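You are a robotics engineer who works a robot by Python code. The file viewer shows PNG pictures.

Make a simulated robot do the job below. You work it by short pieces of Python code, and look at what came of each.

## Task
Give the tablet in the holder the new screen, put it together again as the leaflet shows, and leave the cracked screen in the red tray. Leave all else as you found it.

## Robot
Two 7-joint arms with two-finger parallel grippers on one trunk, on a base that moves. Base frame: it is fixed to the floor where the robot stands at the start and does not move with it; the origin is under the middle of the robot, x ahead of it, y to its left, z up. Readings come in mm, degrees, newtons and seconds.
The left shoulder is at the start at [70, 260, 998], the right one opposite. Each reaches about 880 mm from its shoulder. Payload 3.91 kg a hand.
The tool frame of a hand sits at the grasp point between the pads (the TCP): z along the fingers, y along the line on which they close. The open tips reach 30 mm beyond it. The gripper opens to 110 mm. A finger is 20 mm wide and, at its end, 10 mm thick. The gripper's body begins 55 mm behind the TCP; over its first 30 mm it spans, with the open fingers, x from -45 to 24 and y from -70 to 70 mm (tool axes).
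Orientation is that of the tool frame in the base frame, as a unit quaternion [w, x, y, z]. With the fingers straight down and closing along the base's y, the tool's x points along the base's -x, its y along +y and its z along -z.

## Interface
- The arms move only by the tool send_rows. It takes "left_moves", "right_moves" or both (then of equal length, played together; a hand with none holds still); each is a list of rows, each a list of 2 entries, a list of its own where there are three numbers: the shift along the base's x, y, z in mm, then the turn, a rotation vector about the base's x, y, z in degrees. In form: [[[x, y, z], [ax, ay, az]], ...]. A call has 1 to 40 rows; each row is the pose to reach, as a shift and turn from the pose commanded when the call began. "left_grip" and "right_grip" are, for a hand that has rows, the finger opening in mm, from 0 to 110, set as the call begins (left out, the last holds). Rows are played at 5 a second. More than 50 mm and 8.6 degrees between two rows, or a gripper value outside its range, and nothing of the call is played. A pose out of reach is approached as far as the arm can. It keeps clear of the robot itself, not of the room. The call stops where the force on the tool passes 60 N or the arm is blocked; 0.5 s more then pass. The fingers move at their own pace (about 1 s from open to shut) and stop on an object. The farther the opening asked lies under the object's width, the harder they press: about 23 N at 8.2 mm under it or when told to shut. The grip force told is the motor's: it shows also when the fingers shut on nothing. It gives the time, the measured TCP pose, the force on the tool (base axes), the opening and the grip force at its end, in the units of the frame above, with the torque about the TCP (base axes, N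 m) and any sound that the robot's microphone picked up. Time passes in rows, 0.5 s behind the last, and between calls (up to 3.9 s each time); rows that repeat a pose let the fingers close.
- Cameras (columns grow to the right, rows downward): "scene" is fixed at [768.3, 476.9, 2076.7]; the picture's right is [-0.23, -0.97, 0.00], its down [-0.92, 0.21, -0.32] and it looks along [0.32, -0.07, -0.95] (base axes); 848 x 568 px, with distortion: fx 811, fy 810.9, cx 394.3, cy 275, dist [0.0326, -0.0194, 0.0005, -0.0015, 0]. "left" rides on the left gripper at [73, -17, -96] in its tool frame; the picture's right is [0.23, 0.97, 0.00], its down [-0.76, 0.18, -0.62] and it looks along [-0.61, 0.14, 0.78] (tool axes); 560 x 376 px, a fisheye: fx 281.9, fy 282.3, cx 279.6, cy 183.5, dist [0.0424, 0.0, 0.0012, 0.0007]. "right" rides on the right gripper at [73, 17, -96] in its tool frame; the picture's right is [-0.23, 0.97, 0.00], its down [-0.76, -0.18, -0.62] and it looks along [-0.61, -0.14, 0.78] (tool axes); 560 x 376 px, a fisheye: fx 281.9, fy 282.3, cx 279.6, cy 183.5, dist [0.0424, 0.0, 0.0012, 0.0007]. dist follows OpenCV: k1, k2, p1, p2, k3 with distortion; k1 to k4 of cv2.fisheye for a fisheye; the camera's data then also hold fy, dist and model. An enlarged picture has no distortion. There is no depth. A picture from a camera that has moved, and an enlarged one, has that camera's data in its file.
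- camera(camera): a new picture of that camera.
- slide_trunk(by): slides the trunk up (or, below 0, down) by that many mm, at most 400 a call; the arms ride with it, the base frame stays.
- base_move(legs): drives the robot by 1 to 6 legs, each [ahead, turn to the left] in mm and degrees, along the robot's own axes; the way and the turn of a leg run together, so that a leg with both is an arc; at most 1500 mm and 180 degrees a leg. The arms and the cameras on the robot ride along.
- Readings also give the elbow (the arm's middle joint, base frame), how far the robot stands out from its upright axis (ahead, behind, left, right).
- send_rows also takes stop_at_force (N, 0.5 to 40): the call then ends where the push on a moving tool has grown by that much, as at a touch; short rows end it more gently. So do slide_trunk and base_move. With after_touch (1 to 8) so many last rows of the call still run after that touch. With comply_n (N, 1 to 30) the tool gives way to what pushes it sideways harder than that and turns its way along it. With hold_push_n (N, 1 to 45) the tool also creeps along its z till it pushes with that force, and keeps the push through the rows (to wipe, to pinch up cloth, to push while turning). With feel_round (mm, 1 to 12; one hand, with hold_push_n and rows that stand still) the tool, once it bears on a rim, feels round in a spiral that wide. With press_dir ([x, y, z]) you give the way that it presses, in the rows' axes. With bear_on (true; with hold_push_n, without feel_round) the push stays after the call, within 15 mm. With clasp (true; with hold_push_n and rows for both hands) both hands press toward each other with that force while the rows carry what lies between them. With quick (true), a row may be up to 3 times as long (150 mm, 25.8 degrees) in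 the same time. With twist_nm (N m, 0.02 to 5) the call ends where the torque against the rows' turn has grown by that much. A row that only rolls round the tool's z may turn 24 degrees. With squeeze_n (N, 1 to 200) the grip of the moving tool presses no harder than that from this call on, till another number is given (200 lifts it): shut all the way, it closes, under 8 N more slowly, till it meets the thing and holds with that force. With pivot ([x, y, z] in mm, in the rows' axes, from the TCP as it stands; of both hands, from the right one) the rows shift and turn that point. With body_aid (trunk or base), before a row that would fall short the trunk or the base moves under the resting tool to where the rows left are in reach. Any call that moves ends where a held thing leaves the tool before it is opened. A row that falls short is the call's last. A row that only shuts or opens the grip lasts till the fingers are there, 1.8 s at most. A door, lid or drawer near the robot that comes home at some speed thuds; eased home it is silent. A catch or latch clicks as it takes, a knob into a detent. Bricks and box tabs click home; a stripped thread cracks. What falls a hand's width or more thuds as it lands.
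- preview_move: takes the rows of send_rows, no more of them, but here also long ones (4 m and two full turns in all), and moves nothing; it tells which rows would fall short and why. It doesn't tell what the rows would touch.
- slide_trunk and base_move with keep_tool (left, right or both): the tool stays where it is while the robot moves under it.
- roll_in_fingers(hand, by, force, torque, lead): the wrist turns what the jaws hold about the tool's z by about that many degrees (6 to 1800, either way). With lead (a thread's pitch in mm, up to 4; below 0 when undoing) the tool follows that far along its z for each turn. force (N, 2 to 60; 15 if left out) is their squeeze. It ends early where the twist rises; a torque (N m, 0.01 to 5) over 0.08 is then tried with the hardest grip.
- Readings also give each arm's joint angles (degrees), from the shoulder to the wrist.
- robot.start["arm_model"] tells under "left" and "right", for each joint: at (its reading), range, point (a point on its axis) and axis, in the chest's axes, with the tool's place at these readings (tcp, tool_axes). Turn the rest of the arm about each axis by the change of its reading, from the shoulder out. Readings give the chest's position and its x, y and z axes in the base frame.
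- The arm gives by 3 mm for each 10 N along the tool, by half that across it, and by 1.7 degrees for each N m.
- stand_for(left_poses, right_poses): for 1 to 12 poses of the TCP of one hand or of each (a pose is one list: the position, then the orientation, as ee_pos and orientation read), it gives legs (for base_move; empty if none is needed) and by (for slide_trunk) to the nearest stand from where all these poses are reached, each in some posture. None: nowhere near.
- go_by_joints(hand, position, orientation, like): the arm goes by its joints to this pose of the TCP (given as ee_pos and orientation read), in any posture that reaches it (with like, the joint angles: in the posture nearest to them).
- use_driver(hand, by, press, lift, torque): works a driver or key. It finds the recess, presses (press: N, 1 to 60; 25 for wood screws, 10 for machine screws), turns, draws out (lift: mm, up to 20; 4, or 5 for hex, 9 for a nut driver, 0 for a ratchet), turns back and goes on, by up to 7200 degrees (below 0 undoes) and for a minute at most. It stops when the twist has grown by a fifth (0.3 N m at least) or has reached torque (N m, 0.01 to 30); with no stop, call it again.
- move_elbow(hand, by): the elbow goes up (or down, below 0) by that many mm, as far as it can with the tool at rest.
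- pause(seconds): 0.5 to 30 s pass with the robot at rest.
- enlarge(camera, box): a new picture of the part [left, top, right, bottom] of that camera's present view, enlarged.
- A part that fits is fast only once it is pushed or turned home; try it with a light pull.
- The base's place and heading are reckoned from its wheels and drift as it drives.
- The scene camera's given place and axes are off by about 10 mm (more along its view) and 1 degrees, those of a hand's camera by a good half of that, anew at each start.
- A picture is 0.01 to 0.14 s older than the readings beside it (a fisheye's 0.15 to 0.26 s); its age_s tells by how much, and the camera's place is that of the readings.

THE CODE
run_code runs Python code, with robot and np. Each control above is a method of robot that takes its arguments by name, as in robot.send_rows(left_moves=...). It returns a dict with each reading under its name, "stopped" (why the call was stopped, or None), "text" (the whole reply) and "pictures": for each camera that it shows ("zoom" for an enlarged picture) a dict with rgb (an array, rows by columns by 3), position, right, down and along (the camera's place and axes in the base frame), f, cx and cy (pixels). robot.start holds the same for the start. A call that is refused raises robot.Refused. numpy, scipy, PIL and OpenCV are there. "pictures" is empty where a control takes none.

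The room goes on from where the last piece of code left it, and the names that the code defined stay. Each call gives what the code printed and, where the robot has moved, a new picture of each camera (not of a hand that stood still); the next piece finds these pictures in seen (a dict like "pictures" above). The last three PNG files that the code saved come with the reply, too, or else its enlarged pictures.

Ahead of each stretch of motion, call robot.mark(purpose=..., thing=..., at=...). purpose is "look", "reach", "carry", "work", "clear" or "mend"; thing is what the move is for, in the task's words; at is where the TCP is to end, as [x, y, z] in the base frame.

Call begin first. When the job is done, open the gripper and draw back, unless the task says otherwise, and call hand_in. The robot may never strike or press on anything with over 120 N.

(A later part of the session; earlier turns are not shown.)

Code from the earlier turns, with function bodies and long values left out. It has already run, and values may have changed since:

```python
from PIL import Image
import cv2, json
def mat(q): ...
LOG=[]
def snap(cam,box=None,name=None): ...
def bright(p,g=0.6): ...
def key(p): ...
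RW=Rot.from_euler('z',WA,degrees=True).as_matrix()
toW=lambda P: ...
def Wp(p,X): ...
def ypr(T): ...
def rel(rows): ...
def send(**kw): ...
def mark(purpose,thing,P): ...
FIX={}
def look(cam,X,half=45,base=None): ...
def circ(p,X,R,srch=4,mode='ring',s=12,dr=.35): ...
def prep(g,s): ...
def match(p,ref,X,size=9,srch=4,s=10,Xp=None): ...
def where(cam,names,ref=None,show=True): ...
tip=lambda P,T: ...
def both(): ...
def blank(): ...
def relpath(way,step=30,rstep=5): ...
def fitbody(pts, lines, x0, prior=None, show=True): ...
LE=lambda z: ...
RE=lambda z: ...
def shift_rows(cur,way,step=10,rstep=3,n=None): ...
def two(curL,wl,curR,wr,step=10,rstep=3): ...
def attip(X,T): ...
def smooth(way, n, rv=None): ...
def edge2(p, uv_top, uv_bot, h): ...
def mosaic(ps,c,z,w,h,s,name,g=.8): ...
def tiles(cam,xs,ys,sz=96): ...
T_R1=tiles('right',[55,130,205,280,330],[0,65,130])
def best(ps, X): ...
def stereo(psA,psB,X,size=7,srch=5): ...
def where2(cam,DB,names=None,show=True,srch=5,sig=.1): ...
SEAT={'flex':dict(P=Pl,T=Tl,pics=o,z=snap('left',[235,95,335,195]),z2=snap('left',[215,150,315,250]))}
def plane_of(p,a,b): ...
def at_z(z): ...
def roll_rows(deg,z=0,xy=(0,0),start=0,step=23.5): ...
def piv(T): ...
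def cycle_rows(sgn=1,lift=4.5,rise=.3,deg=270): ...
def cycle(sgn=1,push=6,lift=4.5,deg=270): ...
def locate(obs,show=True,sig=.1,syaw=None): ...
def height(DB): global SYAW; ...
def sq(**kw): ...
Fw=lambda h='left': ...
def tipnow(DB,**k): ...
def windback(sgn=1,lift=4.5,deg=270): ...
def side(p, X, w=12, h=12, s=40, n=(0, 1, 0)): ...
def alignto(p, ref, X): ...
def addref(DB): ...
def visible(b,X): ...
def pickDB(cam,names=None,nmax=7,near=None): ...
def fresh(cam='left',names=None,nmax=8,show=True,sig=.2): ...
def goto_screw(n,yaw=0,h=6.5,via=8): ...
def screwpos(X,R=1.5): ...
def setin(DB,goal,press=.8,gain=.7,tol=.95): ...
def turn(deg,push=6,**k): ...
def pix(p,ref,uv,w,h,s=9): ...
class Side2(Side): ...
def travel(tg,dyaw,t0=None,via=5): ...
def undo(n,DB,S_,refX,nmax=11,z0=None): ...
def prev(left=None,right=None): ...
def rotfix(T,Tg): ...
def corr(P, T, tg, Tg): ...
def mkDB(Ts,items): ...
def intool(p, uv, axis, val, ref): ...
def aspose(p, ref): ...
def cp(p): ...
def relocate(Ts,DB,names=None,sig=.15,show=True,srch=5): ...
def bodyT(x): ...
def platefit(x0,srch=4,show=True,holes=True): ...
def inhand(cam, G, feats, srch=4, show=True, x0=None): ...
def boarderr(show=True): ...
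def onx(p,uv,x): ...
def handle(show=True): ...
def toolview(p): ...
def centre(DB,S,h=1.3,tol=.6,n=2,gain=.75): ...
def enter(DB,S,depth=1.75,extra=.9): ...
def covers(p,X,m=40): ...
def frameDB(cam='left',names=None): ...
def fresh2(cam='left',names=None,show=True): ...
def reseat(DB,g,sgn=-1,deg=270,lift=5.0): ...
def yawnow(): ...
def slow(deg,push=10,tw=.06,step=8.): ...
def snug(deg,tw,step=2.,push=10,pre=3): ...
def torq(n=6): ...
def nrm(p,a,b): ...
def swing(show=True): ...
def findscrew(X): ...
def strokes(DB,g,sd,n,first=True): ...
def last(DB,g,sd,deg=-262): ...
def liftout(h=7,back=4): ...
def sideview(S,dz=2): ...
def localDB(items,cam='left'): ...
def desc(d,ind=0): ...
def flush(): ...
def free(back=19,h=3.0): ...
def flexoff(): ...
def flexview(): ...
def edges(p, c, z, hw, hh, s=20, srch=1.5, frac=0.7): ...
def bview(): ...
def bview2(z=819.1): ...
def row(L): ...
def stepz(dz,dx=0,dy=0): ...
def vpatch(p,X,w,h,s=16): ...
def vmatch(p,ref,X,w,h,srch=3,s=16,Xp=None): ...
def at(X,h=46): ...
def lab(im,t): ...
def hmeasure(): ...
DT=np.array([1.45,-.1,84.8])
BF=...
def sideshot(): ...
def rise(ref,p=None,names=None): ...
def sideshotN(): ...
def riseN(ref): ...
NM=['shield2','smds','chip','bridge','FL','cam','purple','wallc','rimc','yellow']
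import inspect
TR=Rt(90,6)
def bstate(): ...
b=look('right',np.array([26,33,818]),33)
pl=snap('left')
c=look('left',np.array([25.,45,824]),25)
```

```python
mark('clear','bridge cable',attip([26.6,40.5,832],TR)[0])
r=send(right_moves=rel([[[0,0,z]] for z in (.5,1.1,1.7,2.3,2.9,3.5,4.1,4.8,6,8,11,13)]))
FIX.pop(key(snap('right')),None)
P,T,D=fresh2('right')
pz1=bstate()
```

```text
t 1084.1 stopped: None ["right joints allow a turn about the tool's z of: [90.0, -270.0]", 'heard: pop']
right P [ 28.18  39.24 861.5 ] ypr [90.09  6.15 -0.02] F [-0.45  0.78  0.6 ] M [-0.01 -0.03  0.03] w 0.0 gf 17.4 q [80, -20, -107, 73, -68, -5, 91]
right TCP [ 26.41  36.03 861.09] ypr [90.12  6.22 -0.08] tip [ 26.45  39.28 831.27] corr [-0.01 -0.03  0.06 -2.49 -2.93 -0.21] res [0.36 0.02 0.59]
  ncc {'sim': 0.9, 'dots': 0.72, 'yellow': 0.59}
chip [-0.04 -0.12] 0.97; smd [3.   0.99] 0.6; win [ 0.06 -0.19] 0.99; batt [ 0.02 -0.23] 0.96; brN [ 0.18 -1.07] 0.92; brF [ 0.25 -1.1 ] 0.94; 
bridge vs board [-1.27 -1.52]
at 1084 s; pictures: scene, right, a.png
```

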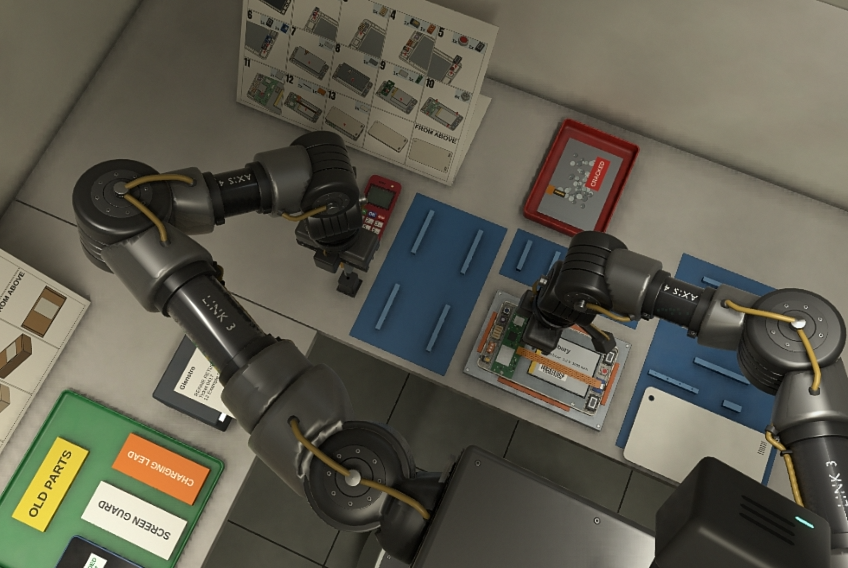

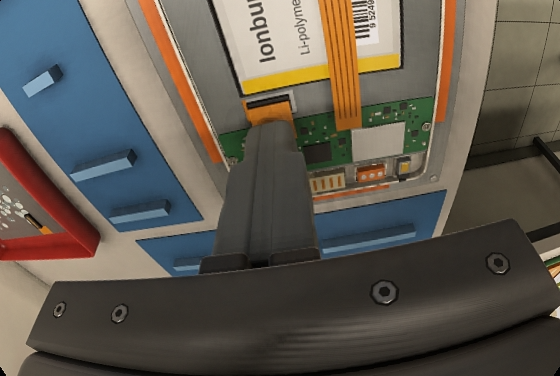

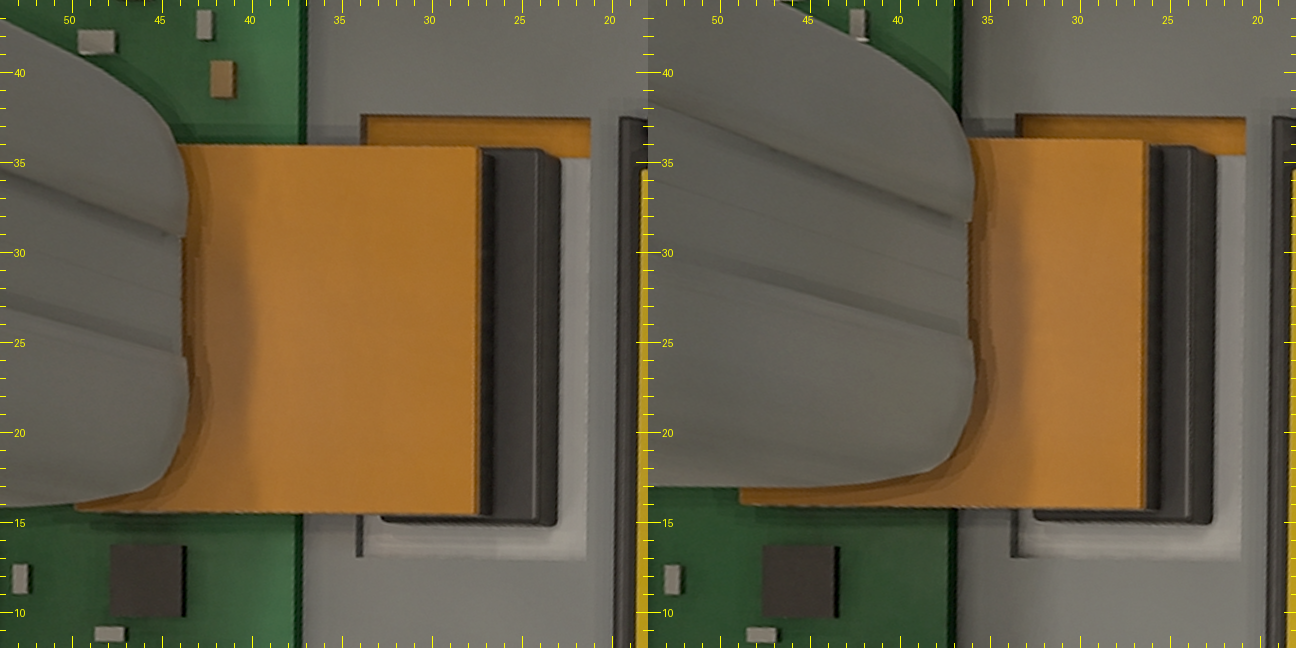

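```python
def row(i):
    r=LOG[i];t=r['text'];h=[l for l in t.split('\n') if 'heard' in l]
    s='%d t=%s '%(i,r.get('clock'))
    for hd in('left','right'):
        if hd+'_ee_pos' in r:
            P=toW(r[hd+'_ee_pos']);T=RW.T@mat(r[hd+'_orientation'])
            s+='%s tip%s F%s M%s w%.0f | '%(hd[0],np.round(P+30*T[:,2],1),np.round(np.array(r[hd+'_ft_force'])@RW,1),np.round(np.array(r[hd+'_ft_torque'])@RW,2),r[hd+'_grip_width'])
    print(s,h,(r['stopped'] or '')[:30])
for i in list(range(18,34))+list(range(436,442))+list(range(450,481)):row(i)
```

```text
-149.7  805. ] F[-1.  24.3  2.8] M[ 0.58 -0.02 -0.15] w66 | r tip[ -41.8 -370.7  803.7] F[  1.9 -24.2   2.2] M[-0.57  0.17 -0.05] w66 |  [] 
22 t=58.5 l tip[ -42.2 -144.4  834.1] F[-0.3 -0.3  0. ] M[-0.   -0.01  0.  ] w66 | r tip[ -40.1 -377.3  833.3] F[ 0.3 -0.1 -1. ] M[-0.01 -0.05  0.04] w66 |  [] 
23 t=61.9 l tip[ -9.7  33.3 833.9] F[0.5 0.1 0.8] M[ 0.01 -0.02  0.  ] w24 | r tip[ -0.7 -40.3 838.6] F[ 0.5  0.7 -0.2] M[ 0.03 -0.   -0.01] w88 |  [] 
24 t=64.0 l tip[ -9.6  33.2 833.8] F[-0.1 -1.   0.1] M[-0.04 -0.    0.02] w24 | r tip[ -1.  -38.4 820.7] F[-0.2 -1.1  1.2] M[0.05 0.06 0.02] w88 |  ['heard: pop'] stopped in row 7 (right hand):
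25 t=65.2 l tip[-10.5  32.9 835.2] F[-0.4  0.7  0.1] M[-0.01  0.01 -0.03] w24 | r tip[ -1.  -38.3 820.2] F[-0.  -2.  16.7] M[-0.01  0.18  0.05] w88 |  [] 
26 t=66.6 l tip[-10.7  33.4 818.6] F[ 0.1 -0.7  0.4] M[-0.02 -0.01  0.02] w20 | r tip[ -1.  -38.2 820.2] F[-0.3 -1.1 17.5] M[-0.03  0.2   0.05] w88 |  [] 
27 t=68.4 l tip[-10.4  33.7 818.8] F[-0.2  3.2  0.6] M[ 0.09 -0.1  -0.04] w12 | r tip[ -1.  -38.2 820.2] F[ 0.2 -2.  16.7] M[0.   0.15 0.01] w88 |  [] 
28 t=70.8 l tip[ -9.1  33.5 828.1] F[ 0.6 -0.6 -0.5] M[-0.02 -0.02 -0.02] w12 | r tip[ -1.  -38.2 820.2] F[ 0.3 -2.1 21.1] M[-0.06  0.14  0.03] w88 |  ['heard: pop'] 
29 t=73.7 l tip[128.1 291.3 819.8] F[-0.4 -0.8 -0.8] M[ 0.02 -0.03  0.02] w12 | r tip[ -1.1 -38.2 820.2] F[ 0.6 -1.7 18.2] M[0.01 0.21 0.05] w88 |  [] 
30 t=74.7 l tip[129.1 290.1 812.1] F[-0.1 -0.4  0.2] M[-0.02 -0.01 -0.01] w12 | r tip[ -1.1 -38.2 820.2] F[ 0.4 -1.6 18. ] M[-0.02  0.15  0.01] w88 |  [] 
31 t=76.8 l tip[128.3 291.  839. ] F[0.2 0.6 0.2] M[-0.02  0.01  0.  ] w28 | r tip[ -1.2 -38.2 820.2] F[ 1.8 -2.  17.3] M[-0.06  0.14 -0.01] w88 |  [] 
32 t=79.0 l tip[ 25.6  40.3 833.1] F[ 0.2 -0.1  0. ] M[-0.01 -0.02 -0.01] w28 | r tip[ -1.1 -38.1 820.3] F[-1.7 -0.5 19.3] M[0.06 0.14 0.03] w88 |  [] 
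33 t=79.5 l tip[ 25.7  40.7 833.2] F[ 0.1 -0.2 -0.2] M[ 0.03 -0.01 -0.01] w28 | r tip[ -1.  -38.1 820.3] F[-1.5  0.2 18.6] M[0.05 0.24 0.01] w88 |  [] 
436 t=955.4 l tip[-11.4  35.5 818.7] F[-0.2  0.5  0. ] M[0.   0.01 0.05] w12 | r tip[   2.4 -273.7  874.1] F[ 0.3  0.6 -0.3] M[ 0.04  0.   -0.01] w84 |  [] 
437 t=956.2 l tip[-11.5  35.3 818.4] F[-1.5  0.7  0.7] M[-0.02 -0.01 -0.01] w12 | r tip[   2.6 -273.7  874. ] F[ 0.6 -0.2 -0.6] M[ 0.02  0.03 -0.01] w84 |  [] 
438 t=959.0 l tip[-11.5  35.5 827.3] F[0.  0.1 0.3] M[ 0.    0.   -0.01] w18 | r tip[   2.4 -273.6  874.1] F[-0.8 -0.5  1.1] M[-0.03  0.   -0.02] w84 |  [] 
439 t=961.7 l tip[-11.4  42.  821.6] F[-0.9  2.6 13.9] M[-0.01  0.02 -0.02] w0 | r tip[   1.8 -273.8  874.2] F[-0.2  0.8  0. ] M[-0.04 -0.02  0.02] w84 |  ['heard: snap'] 
440 t=964.6 l tip[ -9.1 -80.9 826.5] F[ 0.4  0.1 -0.3] M[0.02 0.03 0.02] w0 | r tip[   2.5 -273.8  874.1] F[-0.9  0.1 -0.6] M[-0.03 -0.01 -0.01] w84 |  [] 
441 t=967.1 l tip[-12.  -80.3 821.6] F[ 0.8 -1.3  1.4] M[ 0.   -0.04  0.03] w0 | r tip[   2.3 -273.8  874.2] F[-0.6 -0.2 -0.3] M[0.   0.01 0.  ] w84 |  [] stopped in row 9 (left hand): 
450 t=982.4 l tip[ 27.5  34.2 818.7] F[0.2 0.4 4.2] M[-0.03  0.02 -0.01] w20 | r tip[   2.3 -273.6  874.2] F[-0.6  0.1  0.7] M[-0.01  0.   -0.01] w84 |  [] 
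451 t=983.3 l tip[ 25.4  32.3 820.8] F[ 0.  -0.7 -0.5] M[ 0.04  0.04 -0.01] w20 | r tip[   2.4 -273.7  874.1] F[-0.5  0.9  0.3] M[-0.   -0.01  0.  ] w84 |  [] 
452 t=984.0 l tip[ 26.2  33.3 819.3] F[0.  1.  1.3] M[0.01 0.01 0.05] w20 | r tip[   2.4 -273.6  874.2] F[-0.5 -0.3  0.4] M[-0.02 -0.02 -0.01] w84 |  [] 
453 t=985.9 l tip[ 27.9  32.9 825.3] F[-0.1  0.1 -0.1] M[0.02 0.01 0.02] w26 | r tip[   2.4 -273.7  874.1] F[-0.3  0.2 -0.5] M[0.01 0.01 0.01] w84 |  [] 
454 t=988.4 l tip[ 26.5  38.8 821.6] F[0.4 0.9 7.5] M[-0.03 -0.02 -0.02] w0 | r tip[   1.8 -273.7  874.3] F[-0.2  0.7  0.4] M[ 0.02 -0.04 -0.01] w84 |  ['heard: snap'] 
455 t=990.0 l tip[ 23.1  24.3 846.6] F[-1.1  0.4 -0.3] M[0.05 0.02 0.  ] w66 | r tip[   2.5 -273.5  874.2] F[-0.4 -0.1 -0.9] M[-0.   -0.01  0.03] w84 |  ['heard: pop'] 
456 t=992.0 l tip[ 25.4  36.4 822.3] F[0.4 0.  0.3] M[-0.02  0.01 -0.01] w34 | r tip[   2.5 -273.7  874.1] F[-0.6 -0.5  0.2] M[ 0.01  0.01 -0.02] w84 |  [] 
457 t=993.2 l tip[ 26.4  37.8 819.7] F[0.5 0.1 0.2] M[ 0.05  0.01 -0.02] w33 | r tip[   2.4 -273.7  874.1] F[ 0.4 -0.7 -0.4] M[ 0.   -0.02  0.  ] w84 |  [] 
458 t=995.8 l tip[ 27.7  38.4 820.2] F[ 0.4 -0.1  0.2] M[0.01 0.01 0.01] w20 | r tip[   2.4 -273.7  874.1] F[ 0.3  0.6 -0.4] M[0.01 0.04 0.  ] w84 |  [] 
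459 t=996.6 l tip[ 26.6  35.8 820. ] F[ 0.5 -0.  -0.5] M[-0.01 -0.01  0.01] w20 | r tip[   2.4 -273.7  874.1] F[ 1.1 -0.3  0.1] M[-0.02  0.03  0.02] w84 |  [] 
460 t=998.5 l tip[ 25.8  38.5 824.8] F[ 0.5 -1.   0.8] M[-0.01  0.    0.02] w25 | r tip[   2.4 -273.7  874.1] F[ 0.3 -1.  -0.3] M[-0.   -0.03  0.04] w84 |  [] 
461 t=1002.9 l tip[ 25.6  38.6 830.7] F[-0.1  0.4  0.3] M[ 0.01 -0.02 -0.01] w0 | r tip[   2.4 -273.7  874.2] F[0.3 0.5 0.2] M[ 0.01 -0.01  0.  ] w84 |  [] 
462 t=1005.1 l tip[ 27.3  39.1 821.6] F[ 1.9  2.3 14.4] M[ 0.05 -0.03  0.05] w0 | r tip[   2.3 -273.9  873.3] F[ 0.2 -0.2 -0.3] M[-0.03 -0.02  0.  ] w84 |  ['heard: snap'] 
463 t=1007.0 l tip[ 23.7  20.4 842.6] F[0.  0.1 0.7] M[-0.01 -0.02 -0.03] w0 | r tip[   2.7 -273.5  874.3] F[-0.1 -0.6 -0.5] M[ 0.03 -0.   -0.03] w84 |  ['heard: pop'] 
464 t=1008.7 l tip[ 24.6  48.1 826.1] F[0.4 0.8 0.4] M[-0.02  0.01  0.01] w0 | r tip[   2.8 -273.5  874.3] F[-0.9 -1.  -0.3] M[ 0.02 -0.02  0.  ] w84 |  [] 
465 t=1009.8 l tip[ 27.3  49.4 821. ] F[-0.7  0.3  5.8] M[-0.04 -0.   -0.02] w0 | r tip[   2.4 -273.4  874.5] F[-0.3  0.2  0.2] M[ 0.    0.01 -0.02] w84 |  ['heard: snap'] 
466 t=1010.7 l tip[ 27.3  49.4 821. ] F[-2.5  0.9  6.2] M[-0.01  0.03 -0.01] w0 | r tip[   2.1 -273.5  874.5] F[ 0.5  0.2 -0.8] M[-0.    0.02 -0.04] w84 |  [] 
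467 t=1011.6 l tip[ 27.4  49.4 820.9] F[0.2 1.6 8.4] M[-0.03  0.04  0.01] w0 | r tip[   2.3 -273.5  874.4] F[ 0.2 -0.6 -0.2] M[ 0.02 -0.04 -0.02] w84 |  [] 
468 t=1012.5 l tip[ 27.4  49.3 820.8] F[-2.1  0.3 11.2] M[-0.07  0.07 -0.01] w0 | r tip[   2.3 -274.3  874.7] F[-0.3  0.7  0. ] M[-0.04 -0.   -0.01] w84 |  [] 
469 t=1013.4 l tip[ 27.4  49.3 820.9] F[0.2 1.1 8.2] M[-0.02 -0.02 -0.02] w0 | r tip[   2.6 -274.2  874.6] F[0.4 0.5 0.1] M[-0.04 -0.    0.01] w84 |  [] 
470 t=1014.3 l tip[ 27.5  49.2 820.8] F[-0.3  1.4 10.8] M[-0.04 -0.01  0.01] w0 | r tip[   2.4 -274.2  874.6] F[0.5 0.7 0.2] M[-0.01  0.03 -0.02] w84 |  [] 
471 t=1015.2 l tip[ 27.4  49.1 820.8] F[ 0.3  1.  12.9] M[-0.09  0.04  0.  ] w0 | r tip[   2.2 -274.2  874.7] F[ 1.1 -0.2  1. ] M[-0.   -0.01  0.01] w84 |  [] 
472 t=1016.1 l tip[ 27.4  49.1 820.8] F[ 0.3  2.1 12.7] M[-0.04  0.01  0.02] w0 | r tip[   2.3 -274.1  874.7] F[-0.1  1.  -0.9] M[-0.04  0.03  0.01] w84 |  [] 
473 t=1017.0 l tip[ 27.5  49.1 820.8] F[-0.3  3.6 14.4] M[-0.05  0.01 -0.05] w0 | r tip[   2.2 -274.   874.9] F[-0.8  0.2 -1.1] M[ 0.   -0.02  0.04] w84 |  [] 
474 t=1017.9 l tip[ 27.6  49.2 820.8] F[-1.6  1.2 13.4] M[0.01 0.09 0.  ] w0 | r tip[   2.  -274.3  874.9] F[ 0.  -0.2 -0.1] M[ 0.01 -0.01 -0.01] w84 |  [] 
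475 t=1018.8 l tip[ 27.6  49.1 820.9] F[-0.5  1.2  8.9] M[-0.04 -0.   -0.09] w0 | r tip[   2.6 -274.2  874.8] F[ 0.6 -0.3 -0.1] M[ 0.01 -0.   -0.06] w84 |  [] 
476 t=1019.7 l tip[ 27.5  49.1 821. ] F[-0.2 -0.3  5.7] M[-0.06 -0.04 -0.02] w0 | r tip[   2.7 -274.3  874.6] F[0.1 0.3 0.4] M[-0.03  0.04  0.01] w84 |  [] 
477 t=1020.6 l tip[ 27.7  49.2 821.1] F[-2.  -0.2  3.3] M[-0.04  0.05 -0.03] w0 | r tip[   2.7 -274.2  874.7] F[ 0.3 -0.3  0.1] M[ 0.02 -0.02  0.  ] w84 |  [] 
478 t=1021.5 l tip[ 27.7  49.2 821.1] F[-1.4  0.9  3.6] M[-0.03  0.07 -0.02] w0 | r tip[   2.7 -274.2  874.6] F[-0.1 -0.1  0.1] M[-0.03 -0.03  0.02] w84 |  [] 
479 t=1022.4 l tip[ 27.3  50.1 821.1] F[-0.4 -0.5  1.5] M[-0.04 -0.    0.  ] w0 | r tip[   3.3 -274.4  874. ] F[-0.9 -0.2 -0.6] M[ 0.01 -0.01  0.  ] w84 |  ['heard: pop'] 
480 t=1023.4 l tip[ 26.3  50.3 832. ] F[-0.4 -0.1  0.3] M[ 0.03 -0.02 -0.01] w0 | r tip[   3.5 -274.4  873.9] F[-0.1 -0.4 -0.3] M[0.01 0.01 0.  ] w84 |  []
at 1084 s; pictures: none, as the robot has not moved
```

```python
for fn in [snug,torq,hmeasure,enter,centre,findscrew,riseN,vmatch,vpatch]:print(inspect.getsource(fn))
SC={'FL':(54.85,57.4),'NL':(-55.5,58.15),'FR':(54,-62),'NR':(-55.9,-62.25)}
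last=None
for i,r in enumerate(LOG):
    if 'left_ee_pos' not in r:continue
    P=toW(r['left_ee_pos']);T=RW.T@mat(r['left_orientation']);b=P+T@DT
    if not(10<r['left_grip_width']<16) or P[2]<880:continue
    for n,c in SC.items():
        if np.hypot(*(b[:2]-c))<6 and b[2]<826:
            F=np.array(r['left_ft_force'])@RW;M=np.array(r['left_ft_torque'])@RW
            ex=[l for l in r['text'].split('\n') if 'turned' in l or 'rolled' in l]
            print(i,r['clock'],n,'yaw %.0f z %.1f Fz %.1f Mz %.3f'%(ypr(T)[0]%360,b[2],F[2],M[2]),'mean' if 'mean' in r['text'] else '',(r['stopped'] or '')[:50],ex[0][:120] if ex else '')
```

```text
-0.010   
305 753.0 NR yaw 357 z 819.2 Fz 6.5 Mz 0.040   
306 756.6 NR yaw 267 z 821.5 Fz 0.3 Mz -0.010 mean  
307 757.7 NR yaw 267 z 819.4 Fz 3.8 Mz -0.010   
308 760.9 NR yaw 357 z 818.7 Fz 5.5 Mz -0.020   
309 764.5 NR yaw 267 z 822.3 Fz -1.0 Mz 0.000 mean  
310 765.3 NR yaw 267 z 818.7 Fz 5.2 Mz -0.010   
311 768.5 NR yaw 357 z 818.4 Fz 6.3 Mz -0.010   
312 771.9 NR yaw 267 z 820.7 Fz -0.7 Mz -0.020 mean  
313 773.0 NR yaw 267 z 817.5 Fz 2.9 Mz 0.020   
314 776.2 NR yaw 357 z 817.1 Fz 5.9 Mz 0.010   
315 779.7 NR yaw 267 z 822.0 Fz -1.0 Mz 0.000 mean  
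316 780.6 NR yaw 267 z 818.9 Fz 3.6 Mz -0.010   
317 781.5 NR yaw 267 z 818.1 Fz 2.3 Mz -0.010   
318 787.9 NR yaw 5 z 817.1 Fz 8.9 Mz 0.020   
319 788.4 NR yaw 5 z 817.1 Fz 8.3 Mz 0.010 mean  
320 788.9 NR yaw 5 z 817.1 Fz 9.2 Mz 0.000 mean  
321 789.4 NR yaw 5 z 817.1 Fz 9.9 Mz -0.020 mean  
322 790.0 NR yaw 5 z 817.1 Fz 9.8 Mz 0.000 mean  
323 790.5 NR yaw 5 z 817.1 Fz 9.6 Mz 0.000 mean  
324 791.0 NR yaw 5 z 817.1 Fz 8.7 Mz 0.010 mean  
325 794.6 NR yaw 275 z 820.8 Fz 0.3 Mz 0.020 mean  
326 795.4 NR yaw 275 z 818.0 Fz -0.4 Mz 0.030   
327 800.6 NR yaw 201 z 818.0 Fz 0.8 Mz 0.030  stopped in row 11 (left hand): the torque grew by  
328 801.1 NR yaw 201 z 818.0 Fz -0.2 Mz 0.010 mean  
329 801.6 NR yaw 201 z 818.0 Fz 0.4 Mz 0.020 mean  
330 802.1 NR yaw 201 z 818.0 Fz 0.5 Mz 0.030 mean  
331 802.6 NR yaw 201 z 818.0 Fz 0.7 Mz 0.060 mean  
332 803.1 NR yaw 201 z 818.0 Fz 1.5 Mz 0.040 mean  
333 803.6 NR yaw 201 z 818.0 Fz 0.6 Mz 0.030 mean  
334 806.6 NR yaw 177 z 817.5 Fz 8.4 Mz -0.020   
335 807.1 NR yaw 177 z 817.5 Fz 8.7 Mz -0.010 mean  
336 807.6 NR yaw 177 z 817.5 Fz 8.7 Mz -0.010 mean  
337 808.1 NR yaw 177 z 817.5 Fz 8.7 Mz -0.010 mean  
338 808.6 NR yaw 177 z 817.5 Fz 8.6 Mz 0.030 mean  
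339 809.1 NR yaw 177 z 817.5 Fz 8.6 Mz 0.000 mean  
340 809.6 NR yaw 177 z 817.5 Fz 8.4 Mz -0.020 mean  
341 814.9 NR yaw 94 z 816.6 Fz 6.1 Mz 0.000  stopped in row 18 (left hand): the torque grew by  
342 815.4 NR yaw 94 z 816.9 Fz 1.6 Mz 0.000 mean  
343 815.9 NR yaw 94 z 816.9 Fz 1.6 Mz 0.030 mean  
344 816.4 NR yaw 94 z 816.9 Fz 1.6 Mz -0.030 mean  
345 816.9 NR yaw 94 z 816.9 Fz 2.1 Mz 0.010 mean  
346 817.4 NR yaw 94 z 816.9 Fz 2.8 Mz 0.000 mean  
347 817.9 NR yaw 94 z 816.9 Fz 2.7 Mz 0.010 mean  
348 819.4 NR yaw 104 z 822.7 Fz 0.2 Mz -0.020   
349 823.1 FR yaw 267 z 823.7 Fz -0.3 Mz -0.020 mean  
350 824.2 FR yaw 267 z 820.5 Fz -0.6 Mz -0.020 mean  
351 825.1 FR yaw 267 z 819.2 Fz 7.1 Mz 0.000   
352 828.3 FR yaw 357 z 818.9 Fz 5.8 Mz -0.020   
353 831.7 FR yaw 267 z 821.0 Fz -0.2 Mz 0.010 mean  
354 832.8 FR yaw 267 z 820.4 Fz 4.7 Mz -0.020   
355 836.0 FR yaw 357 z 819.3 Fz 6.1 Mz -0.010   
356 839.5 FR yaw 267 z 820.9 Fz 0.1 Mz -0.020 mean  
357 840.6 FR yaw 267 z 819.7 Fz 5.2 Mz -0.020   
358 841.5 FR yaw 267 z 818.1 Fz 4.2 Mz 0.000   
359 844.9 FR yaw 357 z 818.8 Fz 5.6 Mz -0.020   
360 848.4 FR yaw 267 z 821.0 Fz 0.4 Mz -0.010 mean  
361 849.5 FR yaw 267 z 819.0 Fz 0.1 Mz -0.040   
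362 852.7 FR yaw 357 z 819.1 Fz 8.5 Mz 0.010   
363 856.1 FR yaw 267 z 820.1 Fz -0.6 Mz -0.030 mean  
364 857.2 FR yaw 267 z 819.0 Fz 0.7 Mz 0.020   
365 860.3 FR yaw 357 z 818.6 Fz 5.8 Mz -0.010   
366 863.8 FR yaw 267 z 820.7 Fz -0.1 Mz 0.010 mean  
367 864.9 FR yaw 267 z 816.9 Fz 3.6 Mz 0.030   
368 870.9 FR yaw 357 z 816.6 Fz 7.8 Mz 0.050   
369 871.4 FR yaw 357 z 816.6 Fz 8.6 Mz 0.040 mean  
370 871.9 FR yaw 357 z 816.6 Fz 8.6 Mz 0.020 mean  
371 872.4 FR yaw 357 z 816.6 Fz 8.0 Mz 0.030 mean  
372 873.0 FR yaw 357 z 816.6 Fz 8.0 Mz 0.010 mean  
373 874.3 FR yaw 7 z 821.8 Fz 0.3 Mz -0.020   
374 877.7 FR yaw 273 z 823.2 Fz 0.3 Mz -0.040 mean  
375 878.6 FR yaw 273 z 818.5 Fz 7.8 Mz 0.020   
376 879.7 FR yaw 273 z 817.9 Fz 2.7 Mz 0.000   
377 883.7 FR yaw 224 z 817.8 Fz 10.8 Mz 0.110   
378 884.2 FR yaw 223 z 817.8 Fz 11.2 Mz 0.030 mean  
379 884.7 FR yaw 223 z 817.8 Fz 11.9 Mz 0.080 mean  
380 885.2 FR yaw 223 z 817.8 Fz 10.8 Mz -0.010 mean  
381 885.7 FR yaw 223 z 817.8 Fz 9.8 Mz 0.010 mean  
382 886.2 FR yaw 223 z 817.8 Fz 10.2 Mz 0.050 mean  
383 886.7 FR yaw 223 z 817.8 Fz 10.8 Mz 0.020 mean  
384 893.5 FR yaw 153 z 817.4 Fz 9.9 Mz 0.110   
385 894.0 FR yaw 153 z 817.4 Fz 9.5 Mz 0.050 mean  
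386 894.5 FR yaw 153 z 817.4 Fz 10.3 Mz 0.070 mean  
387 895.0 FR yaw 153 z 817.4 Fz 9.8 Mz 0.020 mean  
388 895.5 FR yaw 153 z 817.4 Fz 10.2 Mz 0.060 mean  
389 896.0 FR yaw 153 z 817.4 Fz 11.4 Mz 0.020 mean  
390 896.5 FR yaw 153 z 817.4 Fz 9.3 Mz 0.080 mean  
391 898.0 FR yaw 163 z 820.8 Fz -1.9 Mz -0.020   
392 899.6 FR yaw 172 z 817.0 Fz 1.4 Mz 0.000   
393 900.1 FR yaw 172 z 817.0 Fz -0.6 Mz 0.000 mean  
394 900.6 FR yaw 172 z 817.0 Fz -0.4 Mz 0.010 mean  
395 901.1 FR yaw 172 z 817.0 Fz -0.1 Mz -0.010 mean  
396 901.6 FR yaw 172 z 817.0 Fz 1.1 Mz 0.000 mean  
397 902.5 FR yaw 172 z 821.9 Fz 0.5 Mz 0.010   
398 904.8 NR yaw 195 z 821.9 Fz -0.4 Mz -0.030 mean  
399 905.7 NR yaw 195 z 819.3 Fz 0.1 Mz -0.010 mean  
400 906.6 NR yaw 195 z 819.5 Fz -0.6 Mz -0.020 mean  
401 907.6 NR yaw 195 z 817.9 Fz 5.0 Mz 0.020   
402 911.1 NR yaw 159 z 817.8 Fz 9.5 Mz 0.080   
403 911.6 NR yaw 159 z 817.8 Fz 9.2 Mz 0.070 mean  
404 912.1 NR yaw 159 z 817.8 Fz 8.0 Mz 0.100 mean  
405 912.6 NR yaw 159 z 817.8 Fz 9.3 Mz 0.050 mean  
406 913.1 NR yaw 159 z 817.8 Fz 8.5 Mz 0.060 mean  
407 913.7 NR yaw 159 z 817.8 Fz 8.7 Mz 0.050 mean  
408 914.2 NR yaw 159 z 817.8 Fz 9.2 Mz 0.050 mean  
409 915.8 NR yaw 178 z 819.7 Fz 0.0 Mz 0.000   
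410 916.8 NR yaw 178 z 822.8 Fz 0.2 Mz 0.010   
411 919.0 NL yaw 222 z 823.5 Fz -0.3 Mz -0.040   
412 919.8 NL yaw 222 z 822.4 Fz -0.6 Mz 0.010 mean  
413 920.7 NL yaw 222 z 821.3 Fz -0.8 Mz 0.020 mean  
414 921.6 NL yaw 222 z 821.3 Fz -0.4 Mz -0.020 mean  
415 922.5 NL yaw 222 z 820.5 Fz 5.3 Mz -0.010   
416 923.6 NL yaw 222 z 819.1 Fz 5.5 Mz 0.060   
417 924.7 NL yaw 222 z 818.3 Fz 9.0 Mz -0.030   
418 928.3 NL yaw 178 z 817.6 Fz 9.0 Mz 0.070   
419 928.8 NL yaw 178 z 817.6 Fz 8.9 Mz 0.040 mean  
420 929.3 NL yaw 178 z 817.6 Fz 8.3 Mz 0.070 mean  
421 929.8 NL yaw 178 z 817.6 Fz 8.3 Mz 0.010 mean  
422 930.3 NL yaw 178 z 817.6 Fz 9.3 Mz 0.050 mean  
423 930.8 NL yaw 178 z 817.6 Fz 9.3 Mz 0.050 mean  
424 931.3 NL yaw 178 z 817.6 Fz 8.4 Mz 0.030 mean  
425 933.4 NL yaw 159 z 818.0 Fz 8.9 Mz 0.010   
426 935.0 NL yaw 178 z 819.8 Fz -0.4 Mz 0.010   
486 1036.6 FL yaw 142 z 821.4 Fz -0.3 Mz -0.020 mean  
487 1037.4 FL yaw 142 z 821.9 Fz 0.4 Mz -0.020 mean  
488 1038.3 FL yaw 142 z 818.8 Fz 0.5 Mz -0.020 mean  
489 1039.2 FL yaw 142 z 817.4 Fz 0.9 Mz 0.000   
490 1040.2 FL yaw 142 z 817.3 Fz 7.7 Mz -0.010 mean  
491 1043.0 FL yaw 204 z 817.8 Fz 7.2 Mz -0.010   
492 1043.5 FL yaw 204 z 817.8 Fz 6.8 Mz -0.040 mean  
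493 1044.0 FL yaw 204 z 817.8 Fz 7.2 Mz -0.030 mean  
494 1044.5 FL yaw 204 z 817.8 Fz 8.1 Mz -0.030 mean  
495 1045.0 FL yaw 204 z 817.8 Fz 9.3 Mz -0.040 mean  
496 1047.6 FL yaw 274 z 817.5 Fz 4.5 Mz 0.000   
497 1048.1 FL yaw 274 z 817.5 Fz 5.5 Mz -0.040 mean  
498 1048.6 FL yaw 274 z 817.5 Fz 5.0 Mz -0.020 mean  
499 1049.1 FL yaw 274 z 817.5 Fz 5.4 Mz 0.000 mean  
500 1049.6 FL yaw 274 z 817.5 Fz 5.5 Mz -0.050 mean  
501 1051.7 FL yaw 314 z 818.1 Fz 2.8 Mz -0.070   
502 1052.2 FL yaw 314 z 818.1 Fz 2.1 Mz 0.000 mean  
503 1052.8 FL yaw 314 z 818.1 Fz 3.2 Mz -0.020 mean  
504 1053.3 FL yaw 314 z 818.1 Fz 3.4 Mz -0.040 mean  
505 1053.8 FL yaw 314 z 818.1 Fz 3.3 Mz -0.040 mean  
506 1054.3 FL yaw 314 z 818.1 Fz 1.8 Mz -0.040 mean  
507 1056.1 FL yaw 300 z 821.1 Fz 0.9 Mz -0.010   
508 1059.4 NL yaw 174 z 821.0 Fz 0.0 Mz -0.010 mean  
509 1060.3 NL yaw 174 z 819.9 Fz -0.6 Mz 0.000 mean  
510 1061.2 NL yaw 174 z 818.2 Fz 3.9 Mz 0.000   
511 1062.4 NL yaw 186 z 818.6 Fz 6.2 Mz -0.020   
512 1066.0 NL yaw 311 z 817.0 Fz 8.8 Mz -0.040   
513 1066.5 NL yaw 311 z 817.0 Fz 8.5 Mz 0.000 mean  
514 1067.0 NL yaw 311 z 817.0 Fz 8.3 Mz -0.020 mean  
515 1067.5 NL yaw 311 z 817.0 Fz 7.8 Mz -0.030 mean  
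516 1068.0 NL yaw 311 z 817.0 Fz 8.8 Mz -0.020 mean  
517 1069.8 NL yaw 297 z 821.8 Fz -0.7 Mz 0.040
at 1084 s; pictures: none, as the robot has not moved
```

```python
print(desc(BF));print(NM)
```

```text
{shield2: [[35, 57, 817.3], 17, 4], smds: [[45, 49, 816.5], 12, 5], bridge: [[25.7, 27.7, 818.6], 21, 3], chip: [[7, 57.5, 817], 15, 3], FL: [[54.3, 58, 817.3], 6, 3], pin: [[54, 70.5, 818.3], 4, 3], cam: [[43, 89, 818], 11, 6], purple: [[27, 89, 818], 10, 5], wallc: [[55, 97, 817], 8, 4], fenceL: [[63, 61, 812.8], 7, 3], rimc: [[38, 23, 816], 6, 5], yellow: [[25, 17, 819.2], 24, 3], shieldN: [[-27, 52.8, 817.3], 26, 4], smdN: [[-42, 46, 816.6], 14, 5], pinN: [[-55, 71, 818.3], 4, 3], yel: [[-45, 86, 817], 10, 6], dots: [[-24, 88.6, 817.2], 14, 6], NL: [[-55.5, 58, 817.3], 6, 3]}
['shield2', 'smds', 'chip', 'bridge', 'FL', 'cam', 'purple', 'wallc', 'rimc', 'yellow']
at 1084 s; pictures: none, as the robot has not moved
```

```python
for i,r in enumerate(LOG[:305]):
    if 'left_ee_pos' not in r:continue
    P=toW(r['left_ee_pos']);T=RW.T@mat(r['left_orientation']);b=P+T@DT
    if not(10<r['left_grip_width']<16) or P[2]<880:continue
    for n,c in SC.items():
        if np.hypot(*(b[:2]-c))<6 and b[2]<824:
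            F=np.array(r['left_ft_force'])@RW;M=np.array(r['left_ft_torque'])@RW
            ex=[l for l in r['text'].split('\n') if 'turned' in l or 'rolled' in l]
            if F[2]>2 or ex: print(i,r['clock'],n,'y%.0f z%.1f F%.1f M%.2f'%(ypr(T)[0]%360,b[2],F[2],M[2]),'m' if 'mean' in r['text'] else '',(r['stopped'] or '')[28:50],ex[0][:120] if ex else '')
```

```text
48 169.0 FL y307 z823.0 F-0.9 M0.00   turned: -61.0
51 174.1 FL y37 z818.6 F5.9 M-0.03 m  
52 177.4 FL y307 z818.9 F5.7 M0.02 m  
53 181.2 FL y37 z819.7 F11.3 M0.00   
54 184.4 FL y307 z818.1 F7.1 M0.00   
55 188.2 FL y37 z819.4 F9.3 M0.00   
56 191.5 FL y307 z818.3 F4.3 M0.00   
57 195.1 FL y37 z818.3 F4.4 M-0.01   
58 198.3 FL y307 z819.1 F5.7 M-0.01   
59 202.1 FL y38 z819.6 F5.2 M0.01   
60 205.3 FL y307 z819.4 F6.2 M-0.01   
61 209.1 FL y37 z819.8 F11.3 M-0.04   
62 212.3 FL y307 z819.7 F5.2 M-0.02   
63 216.1 FL y37 z819.8 F6.4 M0.01   
64 219.3 FL y307 z821.5 F4.5 M-0.04   
67 224.7 FL y37 z820.2 F6.3 M0.00   
68 227.9 FL y307 z819.8 F7.3 M0.02   
72 236.9 FL y307 z819.5 F5.5 M0.02   
78 247.7 NL y0 z819.2 F9.7 M-0.03   
79 248.9 NL y0 z818.7 F7.9 M0.03   
80 250.0 NL y0 z818.7 F5.6 M0.02   
81 251.3 NL y0 z818.7 F9.6 M-0.01   
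82 252.6 NL y0 z818.7 F8.3 M0.00   
83 255.7 NL y270 z817.8 F9.8 M-0.04   
85 260.1 NL y0 z819.6 F9.0 M0.01   
86 261.5 NL y0 z817.8 F5.9 M-0.02   
87 264.6 NL y270 z817.5 F5.2 M0.01   
89 269.1 NL y0 z817.5 F4.4 M0.02   
90 272.3 NL y270 z818.2 F2.8 M0.01   
92 276.8 NL y0 z816.9 F4.0 M-0.03   
93 280.1 NL y270 z818.1 F3.4 M0.01   
96 287.8 NL y270 z819.6 F3.6 M-0.04   
98 292.2 NL y0 z819.7 F4.3 M-0.04   
99 295.4 NL y270 z820.6 F2.6 M-0.01   
103 304.0 NL y270 z819.2 F4.1 M-0.03   
105 309.7 NR y0 z818.2 F4.1 M0.01   
106 312.9 NR y270 z817.6 F9.1 M0.02   
108 317.2 NR y0 z818.9 F6.9 M-0.01   
109 320.4 NR y270 z818.3 F6.3 M0.01   
112 327.8 NR y270 z817.4 F6.7 M0.01   
114 332.4 NR y0 z817.7 F2.4 M-0.04   
115 335.5 NR y270 z817.7 F7.5 M0.00   
117 340.1 NR y360 z817.6 F2.1 M0.00   
118 343.3 NR y270 z817.9 F3.4 M-0.03   
120 347.6 NR y0 z818.7 F4.4 M-0.03   
121 350.8 NR y270 z819.0 F6.4 M-0.01   
123 355.4 NR y360 z819.1 F3.4 M-0.04   
124 358.6 NR y270 z819.1 F2.9 M0.00   
126 363.8 FR y1 z817.0 F4.6 M0.01   
127 367.1 FR y270 z817.2 F9.8 M-0.01   
129 371.4 FR y1 z818.2 F2.3 M-0.01   
130 374.6 FR y271 z817.9 F6.9 M-0.01   
133 382.3 FR y270 z818.0 F2.4 M-0.01   
136 390.1 FR y271 z817.1 F3.3 M0.05   
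139 397.7 FR y271 z818.8 F5.1 M-0.02   
142 405.3 FR y270 z819.8 F7.0 M0.02   
145 412.7 FR y271 z818.2 F5.7 M0.01   
147 417.0 FR y1 z819.4 F3.3 M0.02   
148 420.3 FR y270 z818.5 F3.5 M-0.02   
224 579.3 FL y302 z819.6 F5.1 M-0.01   
225 582.8 FL y32 z818.3 F5.7 M0.02   
227 587.3 FL y302 z819.3 F2.3 M-0.02   
228 590.5 FL y32 z818.4 F5.7 M-0.02   
231 597.9 FL y32 z819.1 F4.7 M-0.02   
233 602.8 FL y302 z818.8 F3.8 M-0.01   
234 606.1 FL y32 z818.5 F4.3 M-0.02   
237 618.3 FL y32 z817.9 F7.6 M-0.01   
238 621.9 FL y302 z819.0 F2.4 M0.01 m  
241 636.4 FL y97 z817.2 F9.0 M0.04   
242 637.0 FL y97 z817.2 F11.3 M-0.02 m  
243 637.5 FL y97 z817.2 F11.7 M0.03 m  
244 638.0 FL y97 z817.2 F11.9 M0.05 m  
245 638.5 FL y97 z817.2 F10.0 M0.01 m  
246 639.0 FL y97 z817.2 F11.8 M0.00 m  
247 639.5 FL y97 z817.2 F12.2 M0.03 m  
248 640.0 FL y97 z817.2 F12.9 M0.02 m  
249 640.5 FL y97 z817.2 F12.1 M0.06 m  
250 646.7 FL y37 z818.1 F8.5 M0.07   
251 647.2 FL y37 z818.1 F9.0 M0.03 m  
252 647.7 FL y37 z818.1 F10.9 M0.06 m  
253 648.2 FL y37 z818.1 F11.6 M0.05 m  
254 648.7 FL y37 z818.1 F12.3 M0.06 m  
255 649.2 FL y37 z818.1 F11.8 M0.03 m  
272 681.4 NL y276 z820.7 F4.3 M0.01   
273 684.6 NL y6 z820.1 F6.3 M0.00   
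275 688.9 NL y276 z819.9 F5.3 M0.04   
276 692.1 NL y6 z820.6 F5.9 M0.01   
278 696.6 NL y276 z818.8 F7.0 M0.01   
279 699.8 NL y6 z819.1 F6.7 M0.03   
281 704.3 NL y276 z817.9 F4.3 M0.04   
282 707.5 NL y6 z817.5 F7.3 M0.00   
285 715.2 NL y6 z818.4 F5.6 M0.01   
302 745.4 NR y358 z818.4 F5.4 M0.03   
304 749.8 NR y267 z820.5 F2.4 M-0.01
at 1084 s; pictures: none, as the robot has not moved
```

```python
def walk(x,name,depth=0,seenids=None,out=None):
    if isinstance(x,dict) and 'rgb' in x:
        if id(x) not in seenids:seenids.add(id(x));out.append((name,x))
        return
    if depth>3:return
    if isinstance(x,dict):
        for k,v in x.items():walk(v,name+'[%r]'%(k,),depth+1,seenids,out)
    elif isinstance(x,(list,tuple)) and len(x)<40:
        for k,v in enumerate(x):walk(v,name+'[%d]'%k,depth+1,seenids,out)
out=[];ids=set()
for k,v in list(globals().items()):
    if k in('LOG','out','ids','seen','FIX') or k.startswith('_'):continue
    walk(v,k,0,ids,out)
from collections import OrderedDict
G=OrderedDict()
for n,p in out:
    if p.get('cam') in('left','right') and 'P' in p:
        P=toW(p['P']);T=RW.T@p['T'];G.setdefault((p['cam'],tuple(np.round(P+30*T[:,2]).astype(int).tolist()),int(round(ypr(T)[0])),int(p['w'])),[]).append(n)
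for k,v in G.items():
    if abs(k[1][1])<130 or k[0]=='right':print(k,len(v),v[:3])
```

```text
('right', (1, 0, 817), 90, 77) 23 ['p', "v['Gp']", "SEAT['plate']['pics']['sFR']"]
('left', (-13, 30, 840), -90, 65) 8 ["v['N1']", "REF['mNL']", "REF['fL']"]
('left', (-15, 24, 822), -89, 65) 3 ["v['G5']", "G5['la']", "G5['lc']"]
('left', (-15, 21, 820), -89, 65) 3 ["v['G6']", "G6['la']", "G6['lc']"]
('left', (-10, 33, 834), -90, 23) 12 ["v['T_L1']", 'T_L1[0]', 'T_L1[1]']
('right', (-1, -40, 839), 90, 88) 15 ["v['T_R1']", 'T_R1[0]', 'T_R1[1]']
('left', (-10, 33, 835), -90, 23) 16 ["v['T_L2']", "o1['bFL']", "o1['mNL']"]
('right', (-1, -38, 820), 90, 88) 18 ["v['T_R2']", 'T_R2[0]', 'T_R2[1]']
('left', (25, 34, 817), -90, 20) 9 ["v['Q']", "SEAT['bridge']['pics']['dots']", "SEAT['bridge']['pics']['sim']"]
('left', (26, 41, 833), -90, 27) 4 ["v['T_L3']", 'T_L3[0]', 'T_L3[1]']
('right', (1, -273, 873), 90, 88) 5 ["v['Y1']", "v['zz']", "X1['r']"]
('left', (23, 24, 847), -90, 66) 6 ["v['Ts']", 'Ts[0]', 'Ts[1]']
('left', (9, 64, 833), 180, 24) 21 ["v['T_L4']", "SEAT['board']['tiles'][0]", "SEAT['board']['tiles'][1]"]
('right', (0, -42, 830), 90, 88) 12 ["v['T_R4']", "SEAT['board']['rt'][0]", "SEAT['board']['rt'][1]"]
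('right', (1, -39, 821), 90, 87) 16 ["v['T_R5']", "SEAT['board']['rgrip']", 'T_R5[0]']
('right', (0, -28, 820), 90, 88) 18 ["v['T_R6']", "SEAT['battery']['tiles'][0]", "SEAT['battery']['tiles'][1]"]
('left', (0, 52, 832), -90, 17) 12 ["v['T_L6']", 'T_L6[0]', 'T_L6[1]']
('left', (53, 42, 832), -91, 19) 1 ["v['ps']"]
('right', (1, -3, 826), 90, 84) 13 ["v['T_R8']", "SEAT['plate']['tiles'][0]", "SEAT['plate']['tiles'][1]"]
('right', (-3, -26, 820), 90, 73) 12 ["v['N']", 'N[0]', 'N[1]']
('left', (27, 31, 830), 180, 14) 16 ["v['T_L8']", "SEAT['screen']['tiles'][0]", "SEAT['screen']['tiles'][1]"]
('left', (26, 31, 817), 180, 8) 26 ["v['GS']", "SEAT['screen']['pics']['purple']", "SEAT['screen']['pics']['cam']"]
('right', (2, -274, 874), 90, 84) 1 ["v['pr']"]
('left', (7, 64, 834), 179, 17) 12 ["v['T_L11']", 'T_L11[0]', 'T_L11[1]']
('right', (28, 48, 834), 90, 0) 3 ['a', 'pr', 'pz0']
('left', (55, 58, 876), -60, 13) 8 ["o['sim']", "o['purple']", "o['cam']"]
('right', (8, -130, 944), 88, 110) 10 ["B['r_a']", "B['r_b']", "B['r_c']"]
('right', (2, -118, 831), 90, 66) 3 ['TOBS[8][0]', 'TOBS[10][0]', "REF['fR']"]
('left', (-1, 121, 830), -90, 65) 2 ['TOBS[11][0]', 'TOBS[12][0]']
('right', (28, 42, 832), 90, 0) 4 ["D['sim'][0]", "D['dots'][0]", "D['yellow'][0]"]
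('left', (-10, 34, 819), -90, 12) 10 ["G['pics']['dots']", "G['pics']['sim']", "G['pics']['purple']"]
('right', (0, -111, 817), 90, 66) 3 ["G1['ra']", "G1['rb']", "G1['rc']"]
('left', (1, 112, 816), -90, 65) 3 ["G1['la']", "G1['lb']", "G1['lc']"]
('right', (1, -112, 832), 90, 66) 5 ["G2['ra']", "G2['rb']", "G2['rc']"]
('left', (-1, 111, 830), -90, 65) 5 ["G2['la']", "G2['lb']", "G2['lc']"]
('right', (-15, -212, 831), 90, 65) 5 ["REF['h4']", "M2['r']", "N2['a']"]
('right', (3, -111, 819), 91, 64) 3 ["G3['ra']", "G3['rb']", "G3['rc']"]
('left', (-2, 111, 817), -89, 64) 3 ["G3['la']", "G3['lb']", "G3['lc']"]
('right', (2, -112, 838), 90, 65) 4 ["G4['ra']", "G4['rb']", "G4['rc']"]
('left', (-2, 111, 837), -90, 65) 3 ["G4['la']", "G4['lb']", "G4['lc']"]
('right', (-39, -373, 815), 90, 65) 3 ["K1['r']", "K2['ra']", "K2['rb']"]
('left', (7, 65, 833), -180, 12) 5 ["o2['purple']", "o2['cam']", "o2['text1']"]
('right', (-12, -203, 812), 91, 65) 4 ["G5['ra']", "G5['rb']", "G5['rc']"]
('right', (-12, -201, 811), 91, 65) 3 ["G6['ra']", "G6['rb']", "G6['rc']"]
('right', (-19, -240, 828), 90, 65) 3 ["G7['ra']", "G7['rb']", "G7['rc']"]
('left', (-20, -17, 829), -90, 65) 5 ["G7['la']", "G7['lb']", "G7['lc']"]
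('right', (-42, -371, 804), 89, 65) 3 ["G8['ra']", "G8['rb']", "G8['rc']"]
('left', (7, 65, 818), -180, 12) 17 ["SEAT['board']['pics']['purple']", "SEAT['board']['pics']['cam']", "SEAT['board']['pics']['s3']"]
('right', (-1, -28, 820), 90, 73) 20 ["SEAT['battery']['pics']['spkF']", "SEAT['battery']['pics']['red']", "SEAT['battery']['pics']['sFR']"]
('right', (-1, -28, 832), 90, 73) 6 ["SEAT['battery']['air'][2]['spkF']", "SEAT['battery']['air'][2]['red']", "SEAT['battery']['air'][2]['sFR']"]
('left', (26, 33, 817), 179, 8) 15 ["SEAT['newscreen']['tiles'][0]", "SEAT['newscreen']['tiles'][1]", "SEAT['newscreen']['tiles'][2]"]
('left', (25, 34, 832), -90, 19) 1 ["Q['l']"]
('left', (-9, 34, 828), -90, 12) 1 ["SOCK['l']"]
('left', (144, 80, 812), -90, 17) 19 ["PARK['board']['tiles'][0]", "PARK['board']['tiles'][1]", "PARK['board']['tiles'][2]"]
('right', (151, -52, 814), 90, 84) 16 ["PARK['battery']['tiles'][0]", "PARK['battery']['tiles'][1]", "PARK['battery']['tiles'][2]"]
('right', (193, -265, 812), 90, 84) 13 ["PARK['plate']['tiles'][0]", "PARK['plate']['tiles'][1]", "PARK['plate']['tiles'][2]"]
('left', (53, 61, 885), 180, 13) 9 ["X1['l']", "X1['base']", "DBD['sim'][0]"]
('left', (53, 57, 884), -53, 13) 1 ["Y1['l']"]
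('left', (53, 59, 878), -53, 13) 6 ["DBD2['sim'][0]", "DBD2['purple'][0]", "DBD2['cam'][0]"]
('left', (54, 60, 877), 37, 13) 5 ["DBD3['sim'][0]", "DBD3['purple'][0]", "DBD3['cam'][0]"]
('left', (-57, 58, 876), 174, 13) 12 ["DB['yellow'][0]", "DB['dots'][0]", "DB['sh'][0]"]
('left', (55, -62, 878), 1, 13) 6 ["DBn['spkF'][0]", "DBn['text2'][0]", "DBn['bFR'][0]"]
('right', (4, -274, 874), 90, 84) 1 ['RPOSE']
('left', (-55, -61, 878), 0, 13) 5 ["DBSCR['NR'][0]['spkN'][0]", "DBSCR['NR'][0]['bNR'][0]", "DBSCR['NR'][0]['sim'][0]"]
('right', (0, -1, 826), 90, 77) 2 ['A1[1]', 'A1[2]']
('left', (144, 80, 813), -91, 11) 6 ["ol['s1']", "ol['scr']", "ol['sock']"]
('left', (144, 82, 824), -91, 17) 9 ["DBbrd['s1'][0]", "DBbrd['sock'][0]", 'T_L10[0]']
('right', (3, -274, 874), 90, 84) 19 ['pn', 'pf', 'bR']
('left', (55, 58, 873), 127, 13) 1 ['pA']
('left', (55, 57, 872), 97, 13) 1 ['pB']
('right', (26, 53, 822), 90, 0) 1 ['pz']
at 1084 s; pictures: none, as the robot has not moved
```

```python
print(desc({k:v for k,v in SEAT['screen'].items() if k!='tiles' and k!='pics'}));print(desc({k:v for k,v in SEAT['newscreen'].items() if k!='tiles' and k!='pics'}))
```

```text
{base: <pic left tip [ 25.9   30.59 830.14] ypr [-179.92   -0.09    0.17] w 14.4>, air: [[ 25.99  30.73 860.31], [[ 1.  0. -0.]
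 [ 0. -1. -0.]
 [-0.  0. -1.]]], P: [ 25.14  30.91 846.08], T: [[ 1. -0. -0.]
 [-0. -1. -0.]
 [-0.  0. -1.]], grip_tiles: [<pic left tip [ 25.    30.87 816.08] ypr [180.    -0.08   0.27] w 8.2>, <pic left tip [ 25.    30.87 816.08] ypr [180.    -0.08   0.27] w 8.2>, <pic left tip [ 25.    30.87 816.08] ypr [180.    -0.08   0.27] w 8.2>, <pic left tip [ 25.    30.87 816.08] ypr [180.    -0.08   0.27] w 8.2>, <pic left tip [ 25.    30.87 816.08] ypr [180.    -0.08   0.27] w 8.2>, <pic left tip [ 25.    30.87 816.08] ypr [180.    -0.08   0.27] w 8.2> ...15]}
{P: [ 25.79  30.49 845.77], T: [[ 1.   -0.01 -0.  ]
 [-0.01 -1.    0.  ]
 [-0.   -0.   -1.  ]]}
at 1084 s; pictures: none, as the robot has not moved
```

```python
print(list(SEAT['screen']),list(SEAT['newscreen']))
mosaic(SEAT['screen']['grip_tiles'],(0,0),813.7,210,130,8,'a.png');mosaic(SEAT['newscreen']['tiles'],(0,0),813.7,210,130,8,'b.png')
mosaic(T_R1,(20,10),815.1,150,100,11,'c.png')
```

```text
['tiles', 'base', 'air', 'P', 'T', 'pics', 'grip_tiles'] ['P', 'T', 'tiles']
at 1084 s; pictures: a.png, b.png, c.png
```

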